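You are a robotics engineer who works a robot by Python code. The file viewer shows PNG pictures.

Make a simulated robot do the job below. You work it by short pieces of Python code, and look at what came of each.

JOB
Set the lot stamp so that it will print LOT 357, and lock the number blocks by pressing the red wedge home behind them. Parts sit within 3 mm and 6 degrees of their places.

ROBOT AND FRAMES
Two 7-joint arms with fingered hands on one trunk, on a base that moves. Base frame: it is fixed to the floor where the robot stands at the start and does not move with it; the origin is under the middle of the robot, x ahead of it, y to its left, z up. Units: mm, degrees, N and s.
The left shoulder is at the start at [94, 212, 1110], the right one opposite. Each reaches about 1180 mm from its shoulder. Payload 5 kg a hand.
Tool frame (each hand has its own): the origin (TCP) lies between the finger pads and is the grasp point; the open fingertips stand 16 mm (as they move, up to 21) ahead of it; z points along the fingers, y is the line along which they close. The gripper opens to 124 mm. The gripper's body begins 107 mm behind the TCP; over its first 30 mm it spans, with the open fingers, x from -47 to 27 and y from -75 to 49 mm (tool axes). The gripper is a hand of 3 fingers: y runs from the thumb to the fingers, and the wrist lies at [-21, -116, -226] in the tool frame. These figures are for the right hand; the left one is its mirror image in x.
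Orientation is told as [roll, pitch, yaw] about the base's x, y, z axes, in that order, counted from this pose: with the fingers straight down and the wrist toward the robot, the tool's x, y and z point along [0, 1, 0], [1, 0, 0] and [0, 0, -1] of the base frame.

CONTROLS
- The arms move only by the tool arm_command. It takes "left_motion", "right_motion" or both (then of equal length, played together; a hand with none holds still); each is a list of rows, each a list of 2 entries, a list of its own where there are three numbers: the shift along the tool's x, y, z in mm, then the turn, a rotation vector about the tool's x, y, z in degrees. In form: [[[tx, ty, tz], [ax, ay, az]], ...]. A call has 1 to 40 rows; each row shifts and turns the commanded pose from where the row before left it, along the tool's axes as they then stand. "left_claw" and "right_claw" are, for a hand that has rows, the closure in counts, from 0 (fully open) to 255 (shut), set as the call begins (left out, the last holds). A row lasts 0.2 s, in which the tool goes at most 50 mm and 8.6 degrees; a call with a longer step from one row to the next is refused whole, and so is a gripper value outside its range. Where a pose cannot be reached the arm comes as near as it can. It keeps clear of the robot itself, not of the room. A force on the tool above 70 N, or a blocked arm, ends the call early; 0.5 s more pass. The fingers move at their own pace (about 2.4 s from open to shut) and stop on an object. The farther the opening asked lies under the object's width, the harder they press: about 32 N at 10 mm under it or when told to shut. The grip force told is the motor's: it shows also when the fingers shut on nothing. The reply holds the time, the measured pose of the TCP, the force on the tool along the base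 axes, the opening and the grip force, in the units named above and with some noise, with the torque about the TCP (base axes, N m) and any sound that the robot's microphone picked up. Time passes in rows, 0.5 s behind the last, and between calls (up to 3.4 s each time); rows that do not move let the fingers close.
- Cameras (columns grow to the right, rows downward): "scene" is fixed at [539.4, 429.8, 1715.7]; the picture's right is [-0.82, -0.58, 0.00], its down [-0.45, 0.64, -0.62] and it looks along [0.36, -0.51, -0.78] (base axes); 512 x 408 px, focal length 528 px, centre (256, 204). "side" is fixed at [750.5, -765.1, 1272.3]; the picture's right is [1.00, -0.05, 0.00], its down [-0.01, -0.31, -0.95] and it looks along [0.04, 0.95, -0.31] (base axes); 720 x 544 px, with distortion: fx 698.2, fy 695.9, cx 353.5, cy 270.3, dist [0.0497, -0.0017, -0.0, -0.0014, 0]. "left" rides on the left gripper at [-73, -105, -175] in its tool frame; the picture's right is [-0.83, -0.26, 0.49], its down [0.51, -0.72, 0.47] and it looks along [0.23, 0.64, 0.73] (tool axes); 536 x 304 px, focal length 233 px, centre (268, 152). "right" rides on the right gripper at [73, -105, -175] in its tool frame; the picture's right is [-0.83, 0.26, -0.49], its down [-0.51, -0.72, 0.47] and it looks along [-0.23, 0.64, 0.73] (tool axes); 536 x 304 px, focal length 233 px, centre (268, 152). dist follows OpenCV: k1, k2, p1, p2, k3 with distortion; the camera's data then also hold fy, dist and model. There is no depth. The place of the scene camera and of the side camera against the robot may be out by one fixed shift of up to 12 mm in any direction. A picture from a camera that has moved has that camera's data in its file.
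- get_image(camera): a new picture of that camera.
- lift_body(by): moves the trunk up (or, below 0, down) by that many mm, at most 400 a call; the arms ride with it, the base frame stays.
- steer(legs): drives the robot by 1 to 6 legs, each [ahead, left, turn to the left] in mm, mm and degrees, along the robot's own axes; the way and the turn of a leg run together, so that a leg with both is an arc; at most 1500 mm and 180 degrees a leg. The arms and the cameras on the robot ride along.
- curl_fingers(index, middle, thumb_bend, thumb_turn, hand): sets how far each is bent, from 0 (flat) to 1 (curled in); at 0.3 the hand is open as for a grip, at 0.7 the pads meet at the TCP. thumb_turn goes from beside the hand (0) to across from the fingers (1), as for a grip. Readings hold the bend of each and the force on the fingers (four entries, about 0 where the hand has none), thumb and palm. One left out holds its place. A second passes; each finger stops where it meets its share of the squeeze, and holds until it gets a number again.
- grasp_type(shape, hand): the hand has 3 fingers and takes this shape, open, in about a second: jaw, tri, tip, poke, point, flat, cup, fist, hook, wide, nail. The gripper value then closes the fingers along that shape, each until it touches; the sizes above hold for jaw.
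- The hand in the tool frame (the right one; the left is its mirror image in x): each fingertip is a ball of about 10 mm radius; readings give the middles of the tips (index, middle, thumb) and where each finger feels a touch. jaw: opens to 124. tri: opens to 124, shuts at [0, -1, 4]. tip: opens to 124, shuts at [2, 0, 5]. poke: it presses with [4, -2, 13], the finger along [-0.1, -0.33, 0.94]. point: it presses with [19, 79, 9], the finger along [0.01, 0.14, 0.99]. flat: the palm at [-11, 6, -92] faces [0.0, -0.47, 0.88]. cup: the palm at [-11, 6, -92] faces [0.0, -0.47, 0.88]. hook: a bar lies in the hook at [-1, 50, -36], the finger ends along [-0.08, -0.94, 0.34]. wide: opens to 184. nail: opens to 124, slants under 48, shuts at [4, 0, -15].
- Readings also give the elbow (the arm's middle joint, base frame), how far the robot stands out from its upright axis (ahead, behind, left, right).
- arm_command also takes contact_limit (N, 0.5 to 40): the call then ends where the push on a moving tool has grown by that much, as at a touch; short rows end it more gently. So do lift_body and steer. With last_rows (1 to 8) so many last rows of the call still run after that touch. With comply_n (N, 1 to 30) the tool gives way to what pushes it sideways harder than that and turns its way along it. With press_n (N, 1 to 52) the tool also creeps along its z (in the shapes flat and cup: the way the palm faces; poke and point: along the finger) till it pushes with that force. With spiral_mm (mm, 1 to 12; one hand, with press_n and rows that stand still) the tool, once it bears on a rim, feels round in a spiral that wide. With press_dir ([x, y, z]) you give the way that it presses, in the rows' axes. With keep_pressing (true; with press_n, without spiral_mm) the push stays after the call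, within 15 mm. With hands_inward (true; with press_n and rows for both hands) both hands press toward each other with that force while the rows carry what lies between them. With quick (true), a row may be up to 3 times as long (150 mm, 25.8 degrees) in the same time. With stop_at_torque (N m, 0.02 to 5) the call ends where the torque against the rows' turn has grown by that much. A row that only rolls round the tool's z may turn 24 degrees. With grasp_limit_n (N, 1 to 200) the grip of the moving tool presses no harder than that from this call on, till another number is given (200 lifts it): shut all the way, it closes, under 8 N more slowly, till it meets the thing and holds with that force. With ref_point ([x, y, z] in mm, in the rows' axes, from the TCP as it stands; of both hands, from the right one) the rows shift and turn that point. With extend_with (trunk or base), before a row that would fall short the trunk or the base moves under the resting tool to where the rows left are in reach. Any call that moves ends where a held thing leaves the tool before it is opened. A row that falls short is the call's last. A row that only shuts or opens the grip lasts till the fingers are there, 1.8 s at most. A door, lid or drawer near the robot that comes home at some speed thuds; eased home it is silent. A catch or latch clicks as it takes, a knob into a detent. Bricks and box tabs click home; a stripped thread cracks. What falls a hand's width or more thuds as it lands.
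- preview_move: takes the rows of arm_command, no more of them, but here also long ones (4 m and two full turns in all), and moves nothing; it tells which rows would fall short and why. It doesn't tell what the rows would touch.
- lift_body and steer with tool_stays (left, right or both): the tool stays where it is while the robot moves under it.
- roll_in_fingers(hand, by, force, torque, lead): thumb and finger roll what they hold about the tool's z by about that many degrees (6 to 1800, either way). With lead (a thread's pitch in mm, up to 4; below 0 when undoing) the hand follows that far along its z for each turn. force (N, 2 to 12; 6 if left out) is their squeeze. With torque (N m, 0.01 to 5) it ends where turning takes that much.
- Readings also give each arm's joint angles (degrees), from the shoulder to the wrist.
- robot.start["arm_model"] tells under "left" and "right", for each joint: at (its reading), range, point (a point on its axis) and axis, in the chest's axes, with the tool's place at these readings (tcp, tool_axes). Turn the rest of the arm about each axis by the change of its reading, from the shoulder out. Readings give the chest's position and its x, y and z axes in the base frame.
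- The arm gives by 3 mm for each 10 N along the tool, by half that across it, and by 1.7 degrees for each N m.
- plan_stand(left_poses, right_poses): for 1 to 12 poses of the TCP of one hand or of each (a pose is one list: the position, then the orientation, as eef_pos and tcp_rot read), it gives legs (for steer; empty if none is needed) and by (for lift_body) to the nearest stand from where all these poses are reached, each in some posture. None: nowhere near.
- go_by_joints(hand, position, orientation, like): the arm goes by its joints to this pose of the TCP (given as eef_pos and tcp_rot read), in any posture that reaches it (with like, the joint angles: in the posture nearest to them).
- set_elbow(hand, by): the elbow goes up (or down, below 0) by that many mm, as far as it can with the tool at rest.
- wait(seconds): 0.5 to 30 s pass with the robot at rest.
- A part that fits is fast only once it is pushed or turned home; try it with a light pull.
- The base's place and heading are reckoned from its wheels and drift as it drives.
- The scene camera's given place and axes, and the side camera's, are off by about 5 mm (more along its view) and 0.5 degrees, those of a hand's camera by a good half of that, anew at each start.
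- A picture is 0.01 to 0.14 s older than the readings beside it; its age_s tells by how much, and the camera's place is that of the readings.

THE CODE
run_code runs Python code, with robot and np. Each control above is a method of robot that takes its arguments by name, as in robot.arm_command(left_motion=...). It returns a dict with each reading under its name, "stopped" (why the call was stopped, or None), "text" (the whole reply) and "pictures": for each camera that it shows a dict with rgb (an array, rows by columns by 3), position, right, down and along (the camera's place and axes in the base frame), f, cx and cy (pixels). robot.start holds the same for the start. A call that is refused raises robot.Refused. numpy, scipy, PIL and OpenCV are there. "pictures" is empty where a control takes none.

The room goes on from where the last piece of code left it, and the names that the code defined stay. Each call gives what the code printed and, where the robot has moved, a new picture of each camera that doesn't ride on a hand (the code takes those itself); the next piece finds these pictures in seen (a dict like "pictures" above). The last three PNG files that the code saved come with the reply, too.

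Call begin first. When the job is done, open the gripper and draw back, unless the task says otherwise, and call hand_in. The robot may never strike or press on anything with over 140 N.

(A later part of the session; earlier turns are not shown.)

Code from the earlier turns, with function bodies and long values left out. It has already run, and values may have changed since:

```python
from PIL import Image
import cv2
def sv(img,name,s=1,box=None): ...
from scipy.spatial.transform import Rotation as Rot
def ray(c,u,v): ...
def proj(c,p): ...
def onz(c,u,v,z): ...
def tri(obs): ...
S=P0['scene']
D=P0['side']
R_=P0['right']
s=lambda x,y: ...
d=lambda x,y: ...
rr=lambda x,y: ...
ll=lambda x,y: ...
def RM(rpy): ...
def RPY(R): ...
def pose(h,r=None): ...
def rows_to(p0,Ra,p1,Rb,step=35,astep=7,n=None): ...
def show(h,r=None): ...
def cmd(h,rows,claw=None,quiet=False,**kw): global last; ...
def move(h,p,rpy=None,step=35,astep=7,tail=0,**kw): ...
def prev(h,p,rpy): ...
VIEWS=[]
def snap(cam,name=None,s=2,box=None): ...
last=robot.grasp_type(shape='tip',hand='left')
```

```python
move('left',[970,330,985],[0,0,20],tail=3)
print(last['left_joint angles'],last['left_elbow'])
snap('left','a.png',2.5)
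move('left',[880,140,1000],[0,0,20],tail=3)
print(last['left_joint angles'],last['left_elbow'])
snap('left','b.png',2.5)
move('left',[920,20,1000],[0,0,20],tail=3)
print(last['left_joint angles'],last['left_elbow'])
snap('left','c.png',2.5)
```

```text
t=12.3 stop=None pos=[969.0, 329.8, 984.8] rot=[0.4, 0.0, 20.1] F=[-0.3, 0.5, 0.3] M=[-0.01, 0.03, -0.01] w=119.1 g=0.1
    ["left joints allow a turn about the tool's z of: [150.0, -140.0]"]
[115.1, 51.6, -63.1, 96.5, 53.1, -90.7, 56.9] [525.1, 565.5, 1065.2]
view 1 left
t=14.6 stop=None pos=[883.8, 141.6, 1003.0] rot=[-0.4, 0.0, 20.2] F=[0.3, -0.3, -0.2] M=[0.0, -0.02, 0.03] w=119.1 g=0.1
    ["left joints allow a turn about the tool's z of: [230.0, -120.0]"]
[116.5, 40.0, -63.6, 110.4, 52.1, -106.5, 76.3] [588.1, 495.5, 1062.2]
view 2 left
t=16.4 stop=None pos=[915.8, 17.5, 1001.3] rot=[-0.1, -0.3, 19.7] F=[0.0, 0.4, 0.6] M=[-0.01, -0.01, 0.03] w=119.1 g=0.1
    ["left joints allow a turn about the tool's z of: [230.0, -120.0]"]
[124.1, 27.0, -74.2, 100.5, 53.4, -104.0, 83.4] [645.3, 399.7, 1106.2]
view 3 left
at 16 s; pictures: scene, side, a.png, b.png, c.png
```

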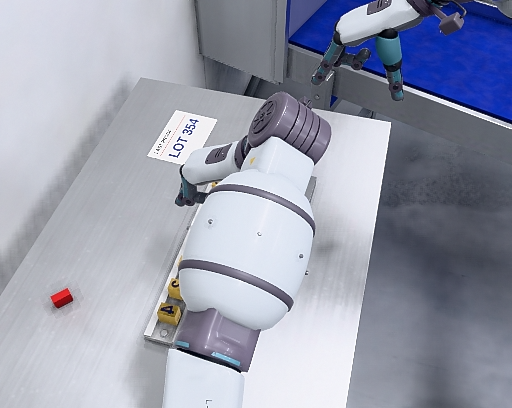

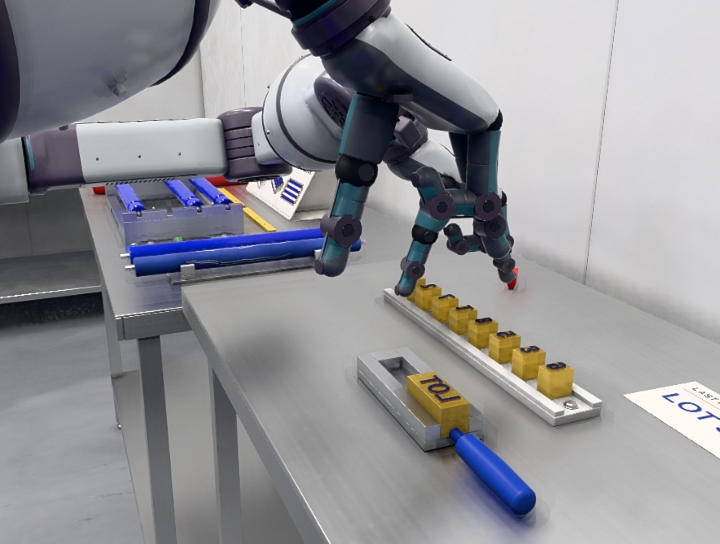

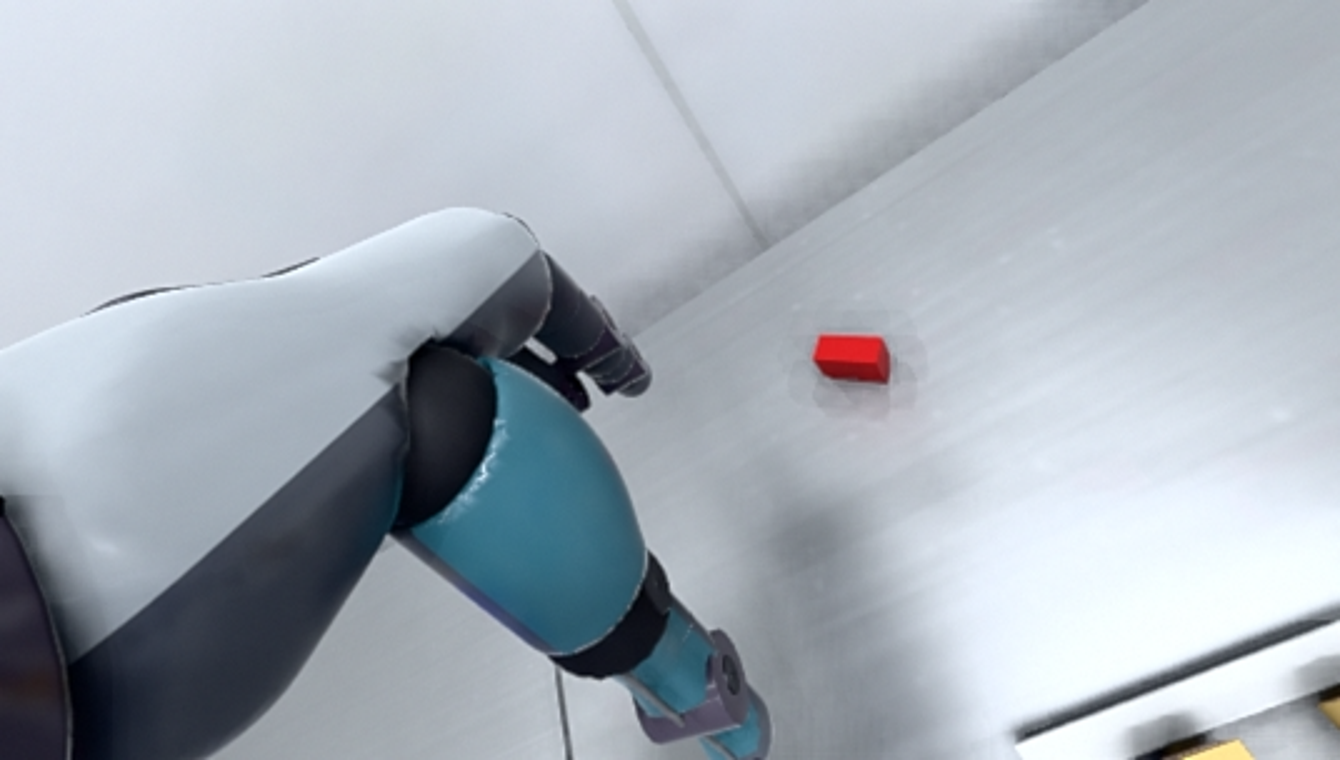

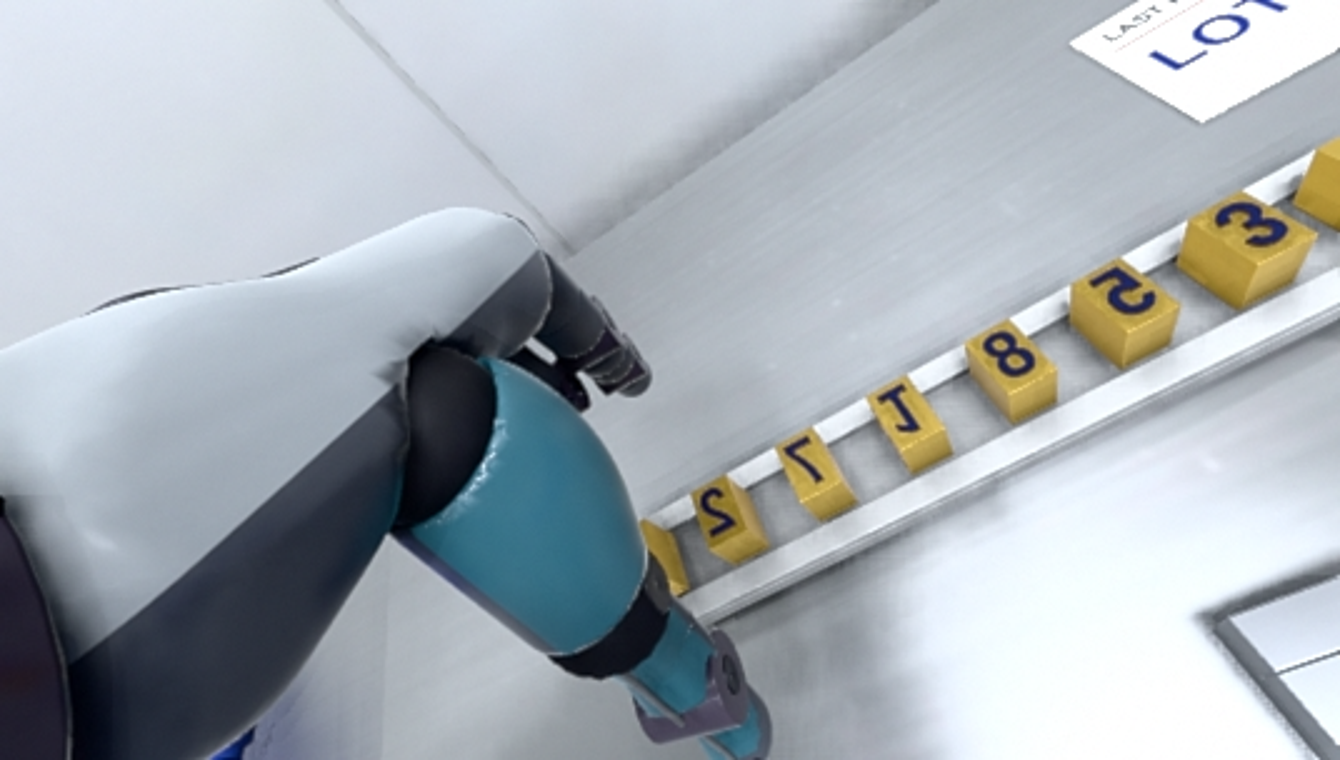

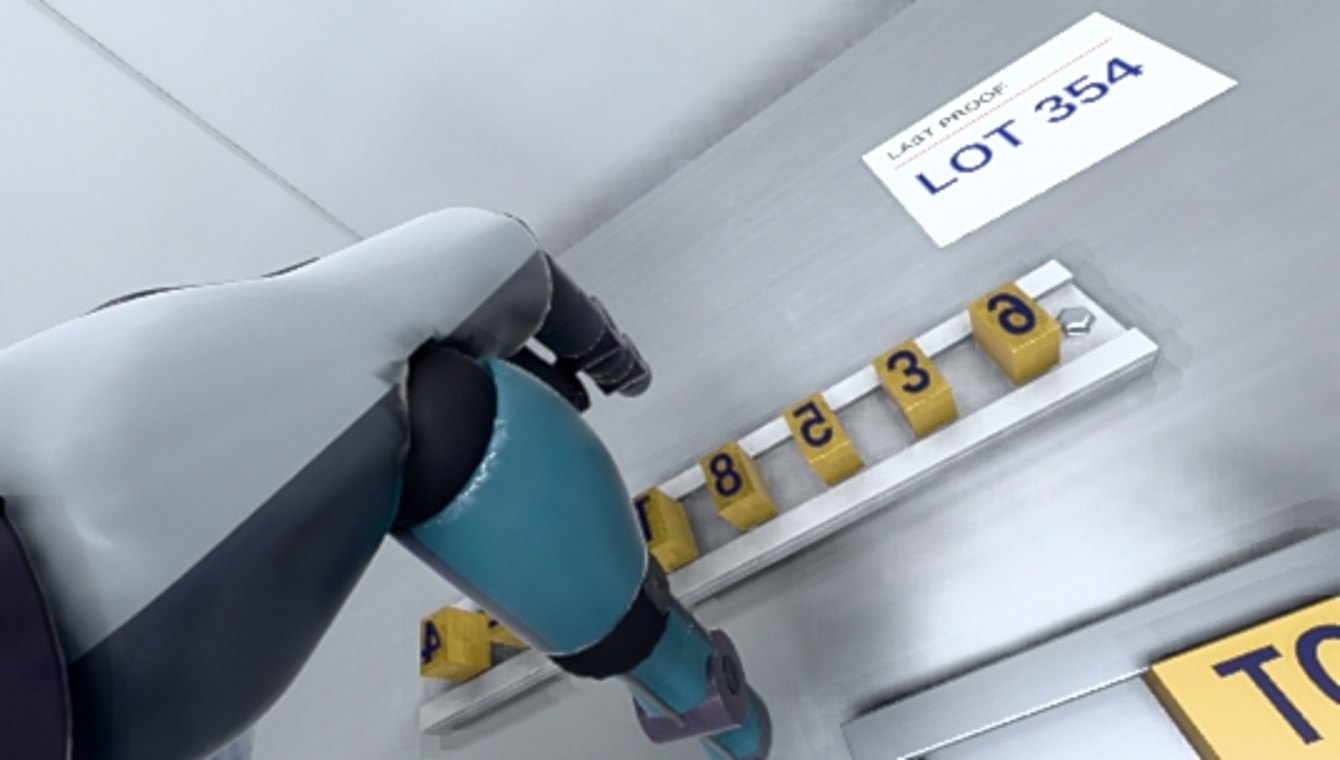

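```python
def rect(c,ctr,yaw,z,W,H,s=5):
    # top view, picture up = heading 'yaw', picture right = robot's right
    a=np.radians(yaw);f=np.array([np.cos(a),np.sin(a)]);l=np.array([-np.sin(a),np.cos(a)])
    U,V=np.meshgrid((np.arange(int(W*s))-W*s/2)/s,(np.arange(int(H*s))-H*s/2)/s)
    P=np.array(ctr)[None,:2]-U.reshape(-1,1)*l-V.reshape(-1,1)*f
    uv=proj(c,np.c_[P,np.full(len(P),z)]).astype(np.float32)-0.5
    return cv2.remap(np.ascontiguousarray(c['rgb']),uv[:,0].reshape(U.shape),uv[:,1].reshape(U.shape),cv2.INTER_CUBIC)
move('left',[810,-10,1000],[0,0,20],tail=3)
snap('left','a.png',2.5)
ims=[rect(VIEWS[2],(945,15),20,950,300,50,4.5),rect(VIEWS[3],(945,15),20,950,300,50,4.5),rect(VIEWS[4],(835,-90),20,950,300,70,4.5)]
sv(np.vstack(ims+[i[:,::-1] for i in ims]),'b.png')
```

```text
t=18.1 stop=None pos=[811.2, -10.3, 996.5] rot=[0.3, 0.1, 20.3] F=[0.2, -0.8, 0.2] M=[-0.01, 0.01, -0.04] w=119.1 g=0.1
    ["left joints allow a turn about the tool's z of: [250.0, -110.0]"]
view 4 left
at 18 s; pictures: scene, side, a.png, b.png
```

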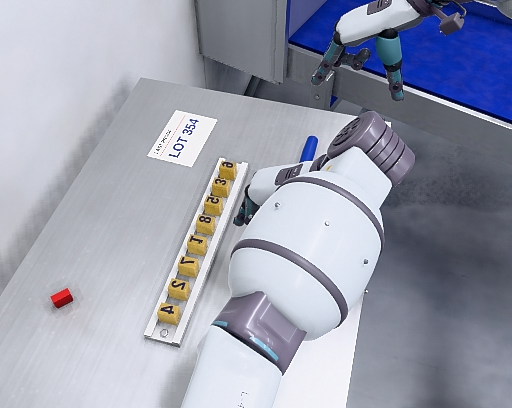

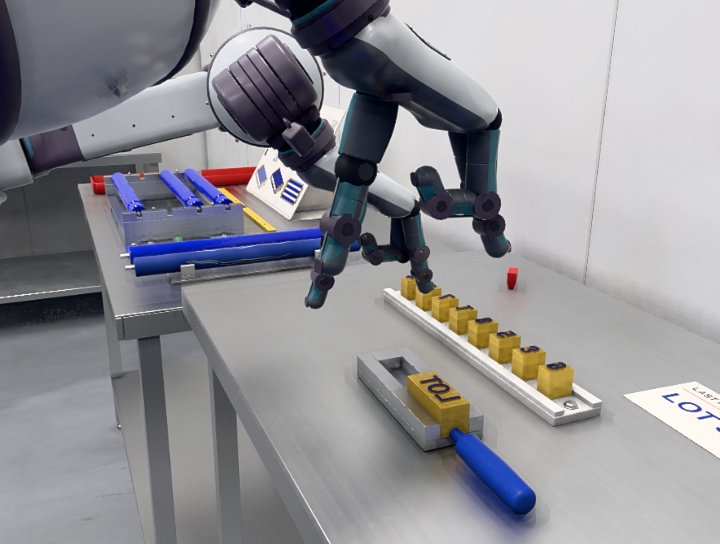

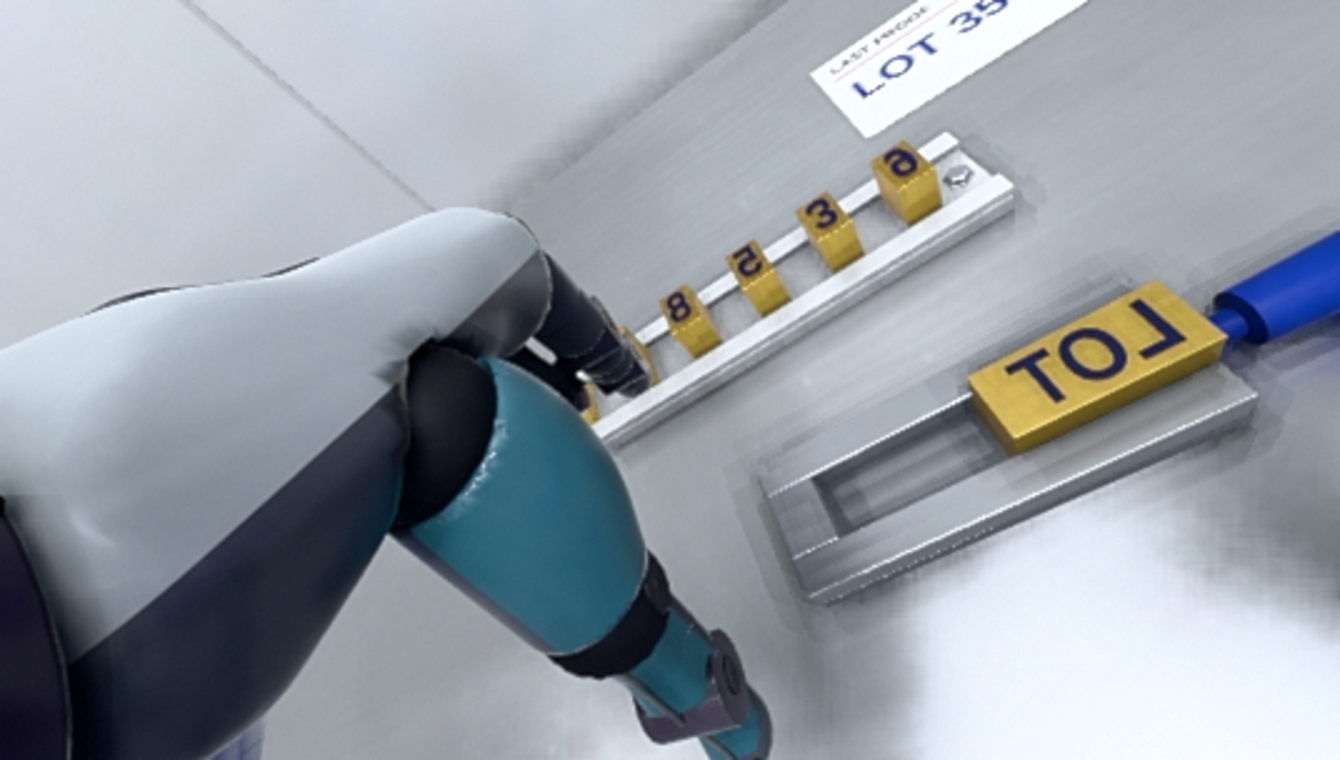

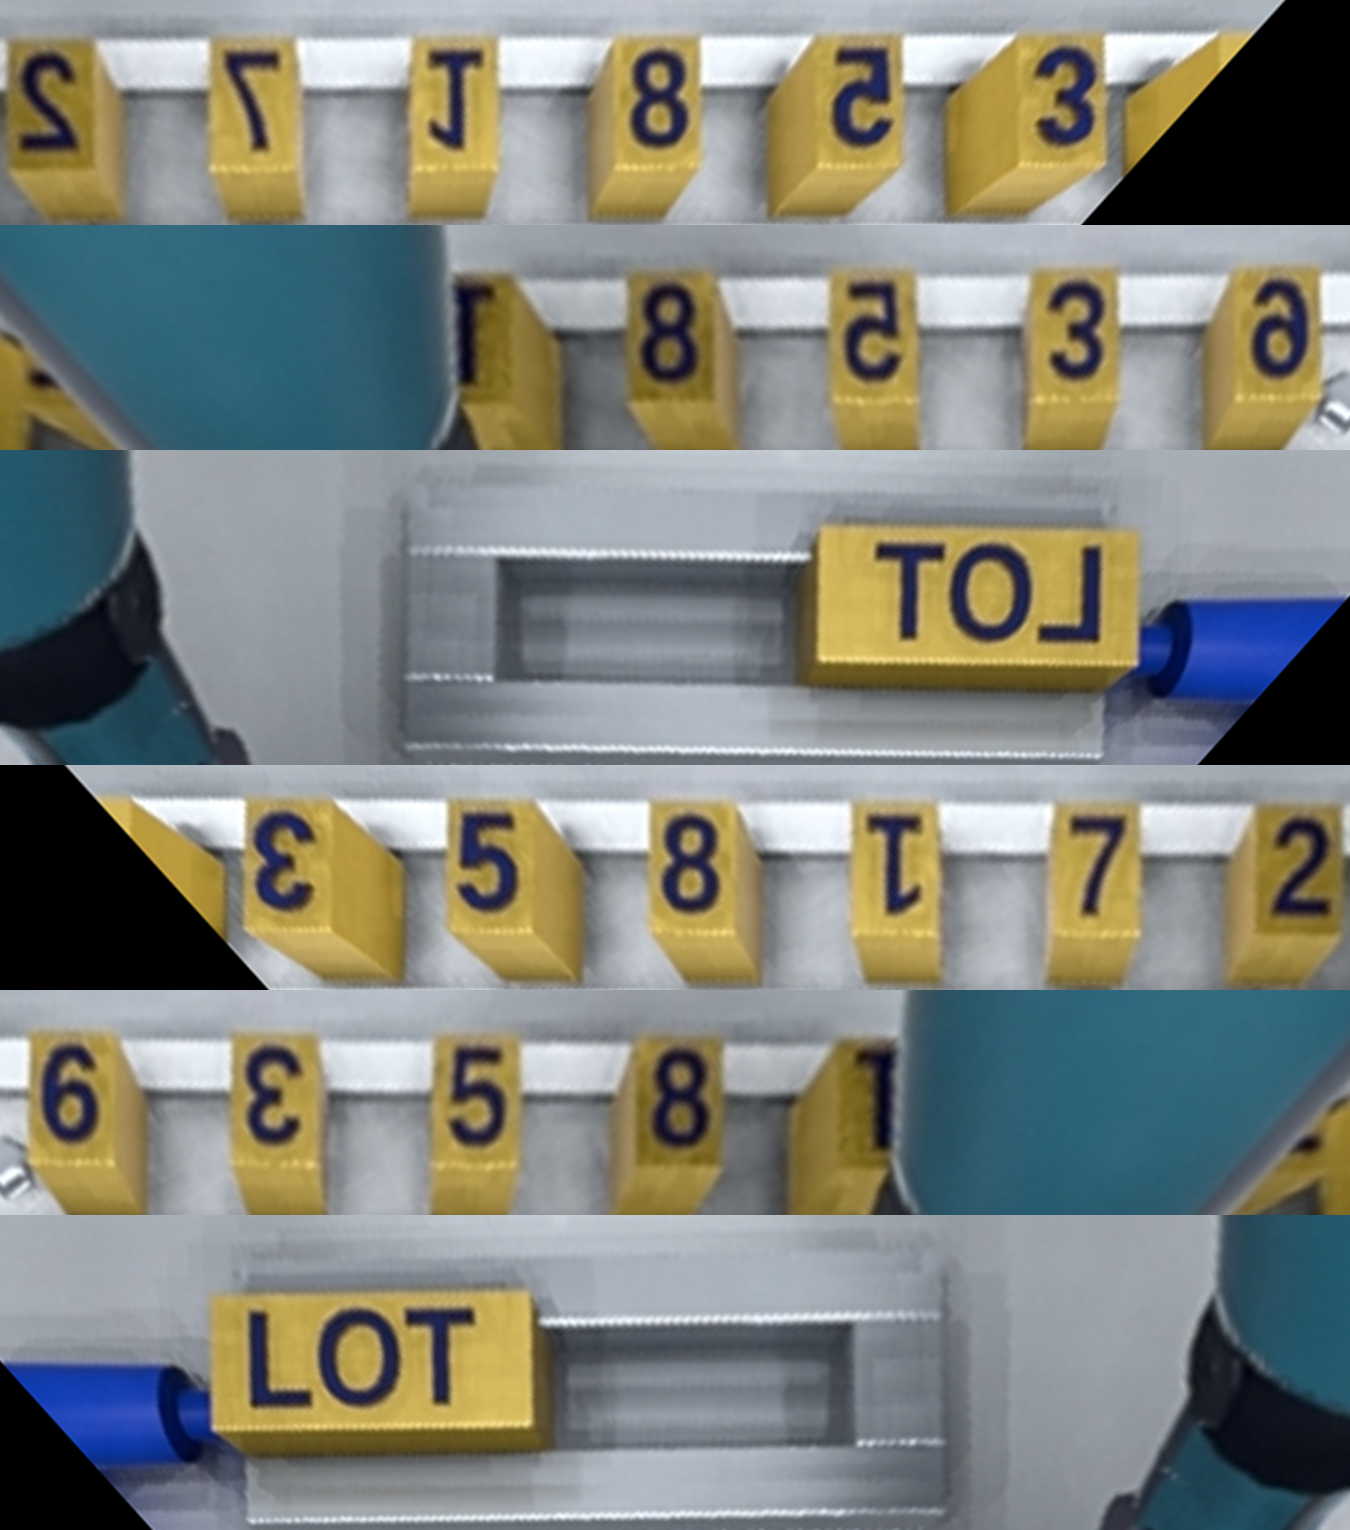

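```python
move('right',[640,-420,1150],[0,0,10])
def preview_path(h,pts):
    p0,Ra=pose(h);rows=[]
    for p,rpy in pts:
        p=np.array(p,float);Rb=RM(rpy)
        rows+=rows_to(p0,Ra,p,Rb,step=100,astep=15);p0,Ra=p,Rb
    print(len(rows),robot.preview_move(**{h+'_motion':rows})['text'])
preview_path('left',[([830,-60,1020],[0,0,-70]),([840,-95,1020],[0,0,-160]),([840,-95,945],[0,0,-160])])
preview_path('left',[([830,-60,1020],[0,0,110])])
preview_path('left',[([900,-60,1020],[0,0,-70]),([976,-66,1020],[0,0,-160]),([976,-66,945],[0,0,-160])])
print(last['left_joint angles'],last['left_elbow'])
```

```text
t=20.3 stop=None pos=[641.1, -420.7, 1150.7] rot=[0.3, -0.1, 10.0] F=[0.4, -1.0, -0.5] M=[0.01, 0.02, 0.02] w=118.7 g=0.1
    ["right joints allow a turn about the tool's z of: [360.0, -10.0]"]
14 every row is in reach
left fingertips at the last pose, as now bent (base frame): [[776.0, -116.0, 943.0], [847.0, -105.0, 1004.0], [907.0, -70.0, 944.0]]
6 every row is in reach
left fingertips at the last pose, as now bent (base frame): [[807.0, 4.0, 1018.0], [818.0, -67.0, 1079.0], [854.0, -127.0, 1020.0]]
14 left hand would fall short: row 13, 14 (row 13: joint 6 at its end (1 is at the shoulder); short by 8.0 mm and 9.0 degrees; no clear posture reaches the last pose from here; it does with the base 100.0 mm ahead and 0.0 to the left; it does with the tool turned by [10.0, -28.0, 0.0] degrees about the base axes; with extend_with the robot looks for a place from which the rows are in reach)
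left fingertips at the last pose, as now bent (base frame): [[912.0, -88.0, 943.0], [983.0, -77.0, 1003.0], [1043.0, -41.0, 944.0]]
[135.7, 28.4, -88.4, 114.0, 65.6, -101.8, 101.6] [628.1, 406.1, 1200.0]
at 20 s; pictures: scene, side
```

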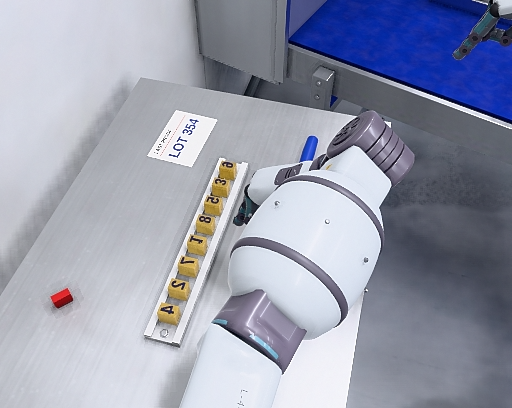

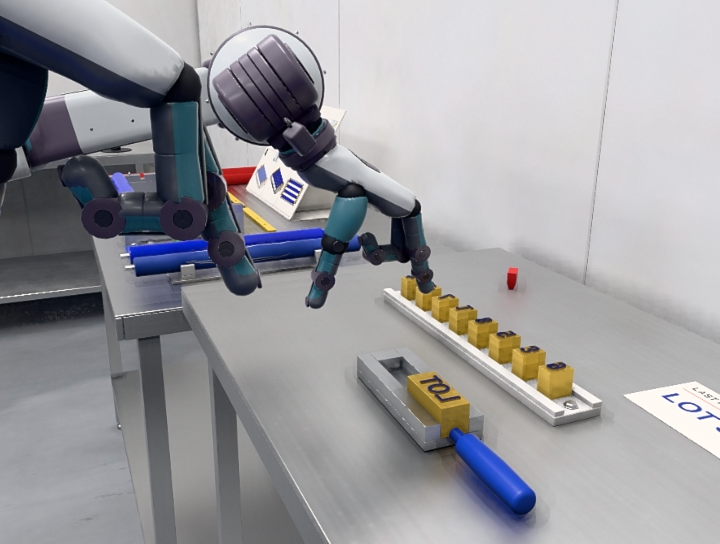

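```python
def settle(h,t=0.6):
    global last
    last=robot.wait(seconds=t)
def viewat(h,p,rpy,name=None):
    move(h,p,rpy,tail=3,quiet=True); settle(h); show(h); return snap(h,name,2.5)
ims=[]
ims.append(viewat('left',[870,-20,1000],[0,0,-25])['rgb'])
ims.append(viewat('left',[900,-50,1000],[0,0,-70])['rgb'])
print(last['left_joint angles'],last['left_elbow'])
ims.append(viewat('left',[900,-110,1000],[0,0,-115])['rgb'])
print(last['left_joint angles'],last['left_elbow'])
preview_path('left',[([860,-170,1000],[0,0,-160])])
sv(np.vstack(ims),'a.png',1.6)
```

```text
t=23.1 stop=None pos=[871.0, -18.1, 1001.9] rot=[0.0, 0.0, -25.3] F=[-0.8, -0.6, 0.1] M=[0.02, 0.01, 0.01] w=119.1 g=0.1
view 5 left
t=25.8 stop=None pos=[898.2, -51.1, 1000.4] rot=[-0.1, -0.2, -69.9] F=[-0.6, -0.4, 0.2] M=[-0.01, 0.0, -0.01] w=119.1 g=0.1
view 6 left
[125.9, 30.2, -78.2, 89.9, 97.6, -65.8, -10.5] [633.8, 420.2, 1130.3]
t=28.5 stop=None pos=[898.7, -110.2, 998.9] rot=[-0.1, 0.2, -115.0] F=[0.3, 0.4, -0.1] M=[-0.03, 0.03, -0.02] w=119.1 g=0.1
view 7 left
[123.3, 14.3, -72.8, 66.7, 114.6, -87.2, -60.2] [672.8, 294.9, 1117.6]
4 every row is in reach
left fingertips at the last pose, as now bent (base frame): [[798.0, -192.0, 997.0], [870.0, -180.0, 1057.0], [929.0, -145.0, 998.0]]
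at 29 s; pictures: scene, side, a.png
```

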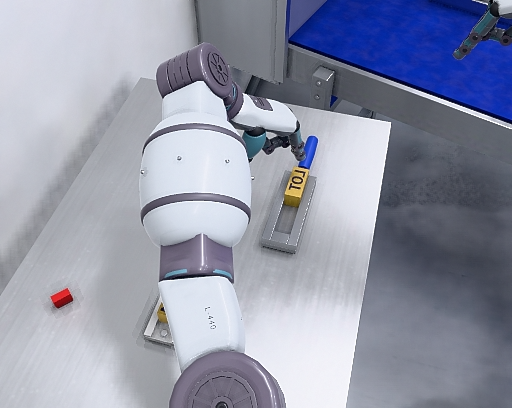

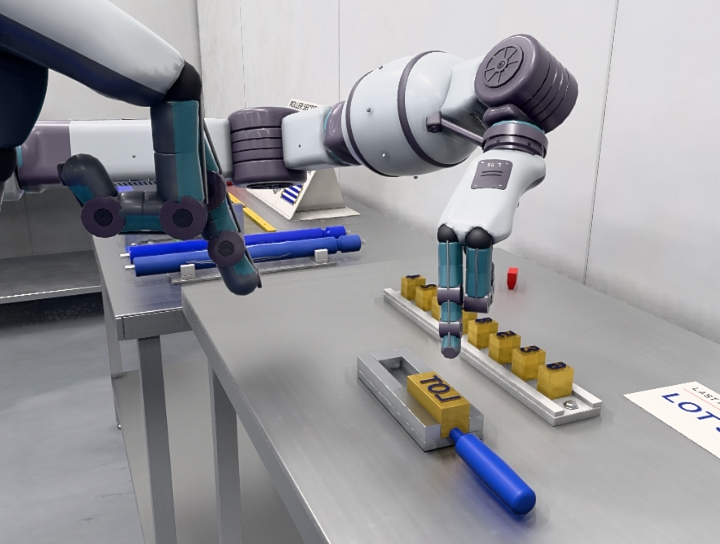

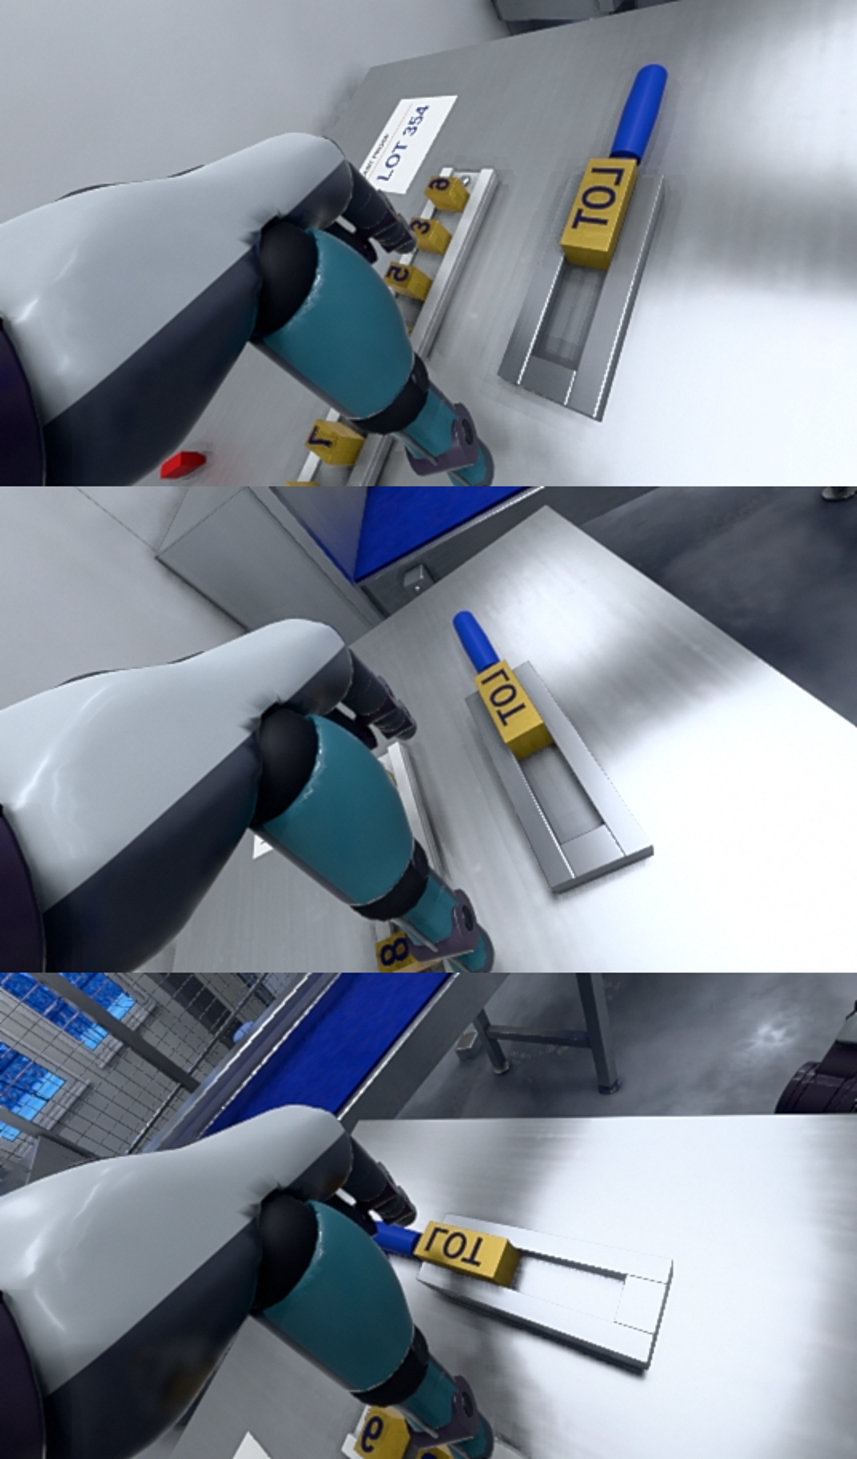

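```python
ims=[]
ims.append(viewat('left',[860,-180,1000],[0,0,-160])['rgb'])
print(last['left_joint angles'],last['left_elbow'])
move('left',[880,-80,1020],[0,0,-70],quiet=True)
ims.append(viewat('left',[840,0,1060],[0,0,10])['rgb'])
ims.append(viewat('left',[770,-70,1000],[0,0,65])['rgb'])
print(last['left_joint angles'],last['left_elbow'])
sv(np.vstack(ims),'a.png',1.6)
```

```text
t=31.2 stop=None pos=[860.7, -179.8, 1001.7] rot=[0.4, -0.3, -160.1] F=[-0.8, -0.7, -0.2] M=[-0.01, 0.01, -0.01] w=119.1 g=0.2
view 8 left
[128.7, -2.4, -78.9, 48.6, 123.0, -109.7, -99.0] [678.1, 156.1, 1147.4]
t=38.0 stop=None pos=[840.2, 0.1, 1063.1] rot=[0.2, 0.1, 10.2] F=[-0.2, -0.1, 0.4] M=[0.03, -0.01, 0.0] w=119.1 g=0.0
view 9 left
t=40.9 stop=None pos=[769.6, -71.2, 999.6] rot=[0.1, 0.0, 64.9] F=[-0.8, 0.6, 0.4] M=[0.01, 0.0, -0.03] w=119.1 g=0.0
view 10 left
[151.3, 10.2, -104.2, 101.6, 95.7, -109.1, 149.1] [634.7, 263.5, 1312.2]
at 41 s; pictures: scene, side, a.png
```

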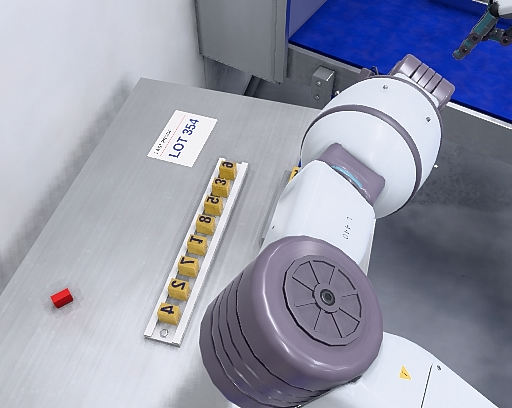

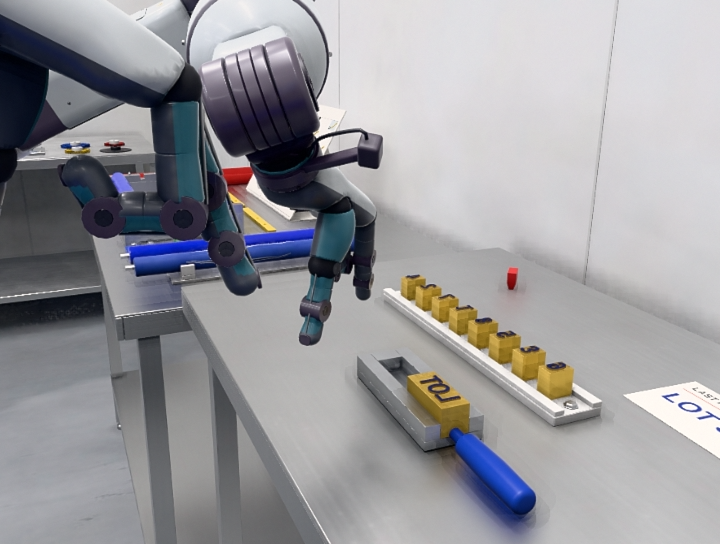

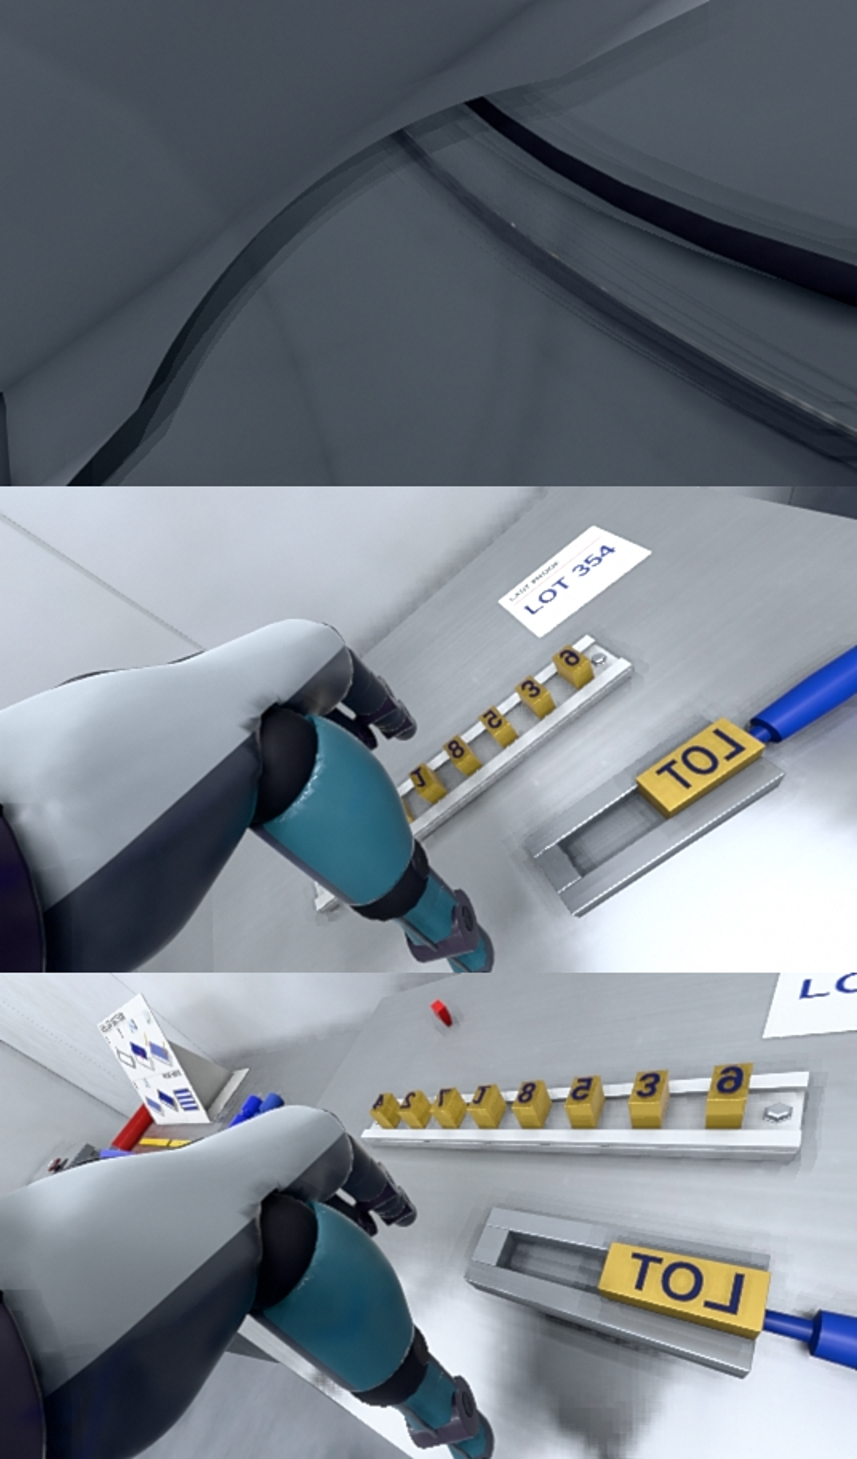

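```python
from scipy.optimize import least_squares
def axes(yaw):
    a=np.radians(yaw);return np.array([np.cos(a),np.sin(a),0]),np.array([-np.sin(a),np.cos(a),0])
FW,LF=axes(20)
def corr(c,x):
    # x: shift (tool axes, mm), rotvec (tool axes, deg) of the camera on its mount
    p,R=c['pose'];d=dict(c)
    Q=R@Rot.from_rotvec(np.radians(x[3:6])).as_matrix()@R.T
    d['position']=c['position']+R@x[:3]
    for k in('right','down','along'): d[k]=Q@c[k]
    return d
# first guesses
G={'6':[991.7,-108.9,951],'3':[976.3,-66.6,951],'5':[960.1,-23.6,951],'8':[944.6,19.3,951],'1':[929,62,951],'7':[913.6,105.2,951]}
c=VIEWS[4]
for k,uv in {'T':(1035,372),'O':(1092,351),'L':(1165,328)}.items(): G[k]=onz(c,uv[0]/2.5,uv[1]/2.5,951)
G={k:np.array(v,float) for k,v in G.items()};print(G)
use=[2,3,4,5,6,7,9,10]
tiles=[np.hstack([rect(VIEWS[i],G[k],20,G[k][2],28,36,4) for k in G]) for i in use]
sv(np.vstack(tiles),'a.png')
```

```text
{'6': array([ 991.7, -108.9,  951. ]), '3': array([976.3, -66.6, 951. ]), '5': array([960.1, -23.6, 951. ]), '8': array([944.6,  19.3, 951. ]), '1': array([929.,  62., 951.]), '7': array([913.6, 105.2, 951. ]), 'T': array([ 858.9, -136.2,  951. ]), 'O': array([ 862.6, -154.9,  951. ]), 'L': array([ 865.5, -176.7,  951. ])}
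at 41 s; pictures: a.png
```

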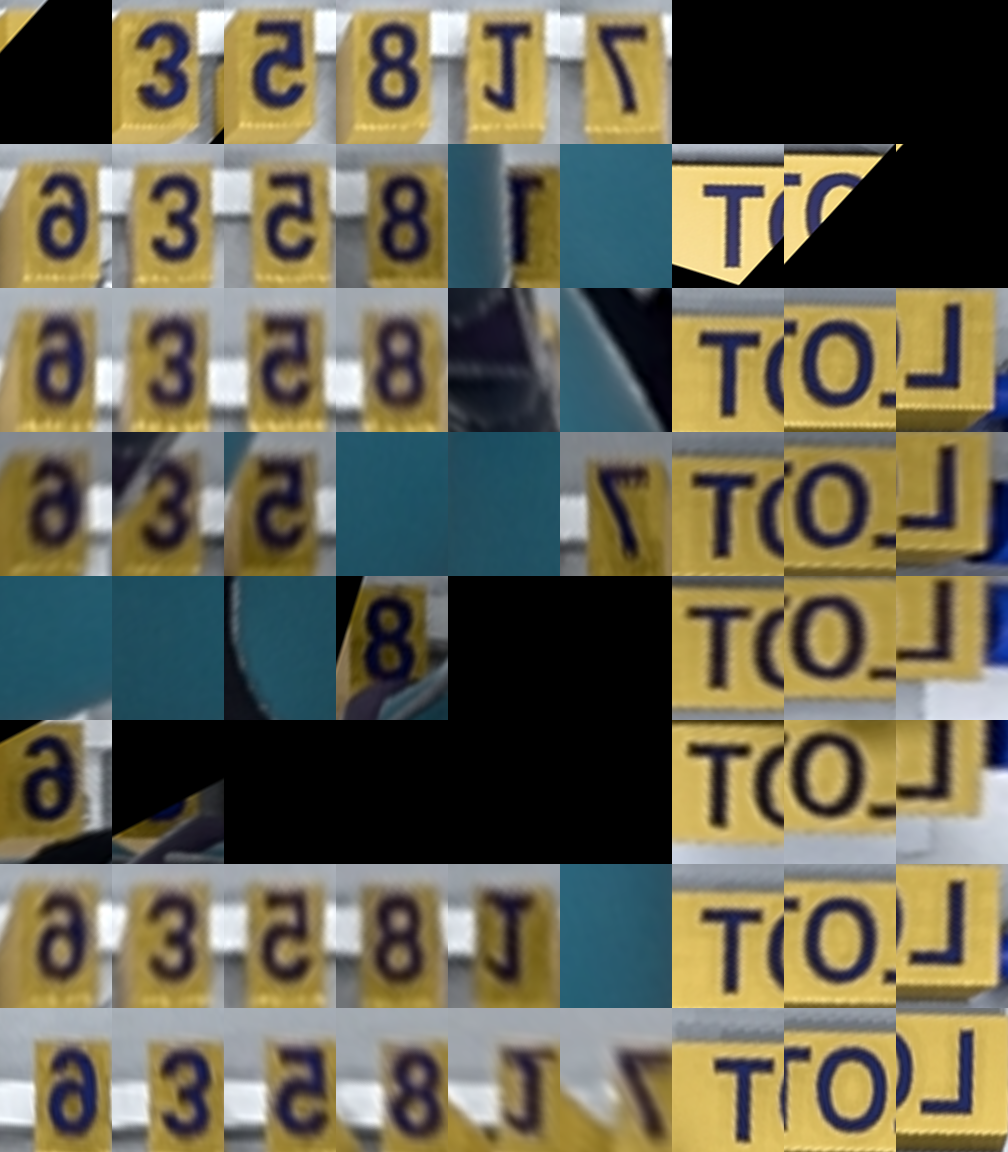

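```python
SC=8
def feat(im): return im[...,0].astype(np.float32)
def tmpl(c,p,W=17,H=25):
    p=np.array(p,float)
    for it in range(3):
        im=feat(rect(c,p,20,p[2],W+2,H+3,SC)); 
        m=(im<(np.percentile(im,3)+np.percentile(im,70))/2).astype(np.uint8)
        n,lab,st,ce=cv2.connectedComponentsWithStats(m)
        j=1+np.argmax(st[1:,4]);x,y,w,h,_=st[j]
        p=p-LF*((x+w/2-.5)-im.shape[1]/2)/SC-FW*((y+h/2-.5)-im.shape[0]/2)/SC
    return feat(rect(c,p,20,p[2],W,H,SC)),p,(w/SC,h/SC)
ref={'6':3,'3':3,'5':3,'8':2,'1':2,'7':2,'T':4,'O':4,'L':4}
T={}
for k in G:
    T[k],p,sz=tmpl(VIEWS[ref[k]],G[k],W=21 if k=='O' else 17);print(k,p,sz)
def match(c,k,p,m=9):
    t=T[k];H,W=np.array(t.shape)/SC
    im=feat(rect(c,p,20,p[2],W+2*m,H+2*m,SC))
    r=cv2.matchTemplate(im,t,cv2.TM_CCOEFF_NORMED);_,mx,_,(x,y)=cv2.minMaxLoc(r)
    q=p-LF*(x/SC-m)-FW*(y/SC-m)
    return proj(c,q)[0],mx
vis={2:'35817',3:'6358',4:'6358TOL',5:'657TOL',6:'TOL',7:'6TOL',9:'6358TOL',10:'6358TOL'}
XC=np.zeros(6);keys=list(G)
for it in range(3):
    obs=[]
    for i,ks in vis.items():
        for k in ks:
            uv,mx=match(corr(VIEWS[i],XC),k,G[k],9 if it==0 else 3)
            if mx>0.6: obs.append((i,k,uv,mx))
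    vi=list(vis)
    def res(x):
        pv=x[6+3*len(keys):].reshape(-1,6)
        cs={i:corr(VIEWS[i],x[:6]+pv[n]) for n,i in enumerate(vi)}
        r=[(proj(cs[i],x[6+3*keys.index(k):9+3*keys.index(k)])[0]-uv)/0.2 for i,k,uv,mx in obs]
        return np.r_[np.ravel(r),x[:3]/3,x[3:6]/0.4,(pv/[.3,.3,.3,.07,.07,.07]).ravel()]
    x0=np.r_[XC,np.ravel([G[k] for k in keys]),np.zeros(6*len(vi))]
    so=least_squares(res,x0,loss='soft_l1');XC=so.x[:6]
    for n,k in enumerate(keys): G[k]=so.x[6+3*n:9+3*n]
    print(len(obs),np.round(XC,2).tolist(),'rms px',np.sqrt(np.mean(so.fun[:2*len(obs)]**2))*.2)
print(np.sqrt(np.diag(np.linalg.inv(so.jac.T@so.jac)))[:12].round(2).tolist())
for k in keys: print(k,G[k])
PV={i:v for i,v in zip(vi,so.x[6+3*len(keys):].reshape(-1,6))}
for i in vi: print(i,PV[i].round(2).tolist())
```

```text
6 [ 992.3 -110.4  951. ] (np.float64(12.375), np.float64(21.625))
3 [976.5 -68.3 951. ] (np.float64(12.0), np.float64(21.625))
5 [960.8 -25.9 951. ] (np.float64(12.125), np.float64(21.875))
8 [946.2  19.5 951. ] (np.float64(12.625), np.float64(21.625))
1 [930.6  61.8 951. ] (np.float64(11.625), np.float64(21.875))
7 [915.  104.2 951. ] (np.float64(12.0), np.float64(21.75))
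T [ 855.9 -137.6  951. ] (np.float64(15.125), np.float64(21.125))
O [ 861.6 -154.5  951. ] (np.float64(18.0), np.float64(21.625))
L [ 867.2 -171.1  951. ] (np.float64(13.75), np.float64(21.125))
43 [0.12, 1.44, 0.01, 0.12, 0.04, 0.47] rms px 0.051930376773083486
43 [0.18, 1.41, 0.01, 0.13, 0.03, 0.49] rms px 0.04954531686713076
43 [0.14, 1.39, 0.02, 0.11, 0.03, 0.46] rms px 0.04592490905991927
[0.6, 0.65, 3.0, 0.13, 0.12, 0.17, 0.64, 0.61, 3.13, 0.58, 0.56, 3.11]
6 [ 996.8 -111.7  945.5]
3 [981.5 -68.4 944.9]
5 [965.9 -24.7 944.9]
8 [949.9  18.5 945.1]
1 [985.7  71.9 853.4]
7 [918.9 105.8 944.7]
T [ 858.7 -139.   945. ]
O [ 864.2 -156.5  945. ]
L [ 869.6 -173.5  945.2]
2 [0.03, -0.08, -0.02, 0.02, -0.0, -0.0]
3 [-0.08, 0.2, -0.04, -0.05, -0.01, 0.03]
4 [-0.1, -0.34, 0.07, 0.14, -0.02, 0.0]
5 [0.06, -0.12, 0.11, 0.06, 0.01, -0.0]
6 [-0.24, -0.09, 0.08, 0.04, -0.05, 0.04]
7 [0.25, 0.09, -0.23, -0.06, 0.09, -0.03]
9 [0.15, 0.18, 0.24, -0.01, 0.05, 0.01]
10 [-0.05, 0.11, -0.27, -0.11, -0.03, -0.03]
at 41 s; pictures: none, as the robot has not moved
```

```python
def CV(i): return corr(VIEWS[i],XC+PV.get(i,np.zeros(6)))
from PIL import ImageDraw
def grid(im,W,H,s,step=10):
    im=Image.fromarray(im);d=ImageDraw.Draw(im)
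    for u in np.arange(-int(W/2/step)*step,W/2,step):
        for v in np.arange(-int(H/2/step)*step,H/2,step):
            x=W*s/2+u*s;y=H*s/2+v*s
            d.line([x-3,y,x+3,y],fill=(255,0,0));d.line([x,y-3,x,y+3],fill=(255,0,0))
        d.text((W*s/2+u*s-6,0),str(int(-u)),fill=(255,0,0))
    return np.array(im)
SY=17.5;SF,SL=axes(SY)
O=G['O'].copy()
ctr=O+SL*40
sv(np.vstack([grid(rect(CV(i),ctr,SY,944,180,44,7),180,44,7) for i in (4,5,6,7,10)]),'a.png')
sv(np.vstack([grid(rect(CV(i),ctr,SY,930,180,44,7),180,44,7) for i in (4,5,6,7,10)]),'b.png')
```

```text
at 41 s; pictures: a.png, b.png
```

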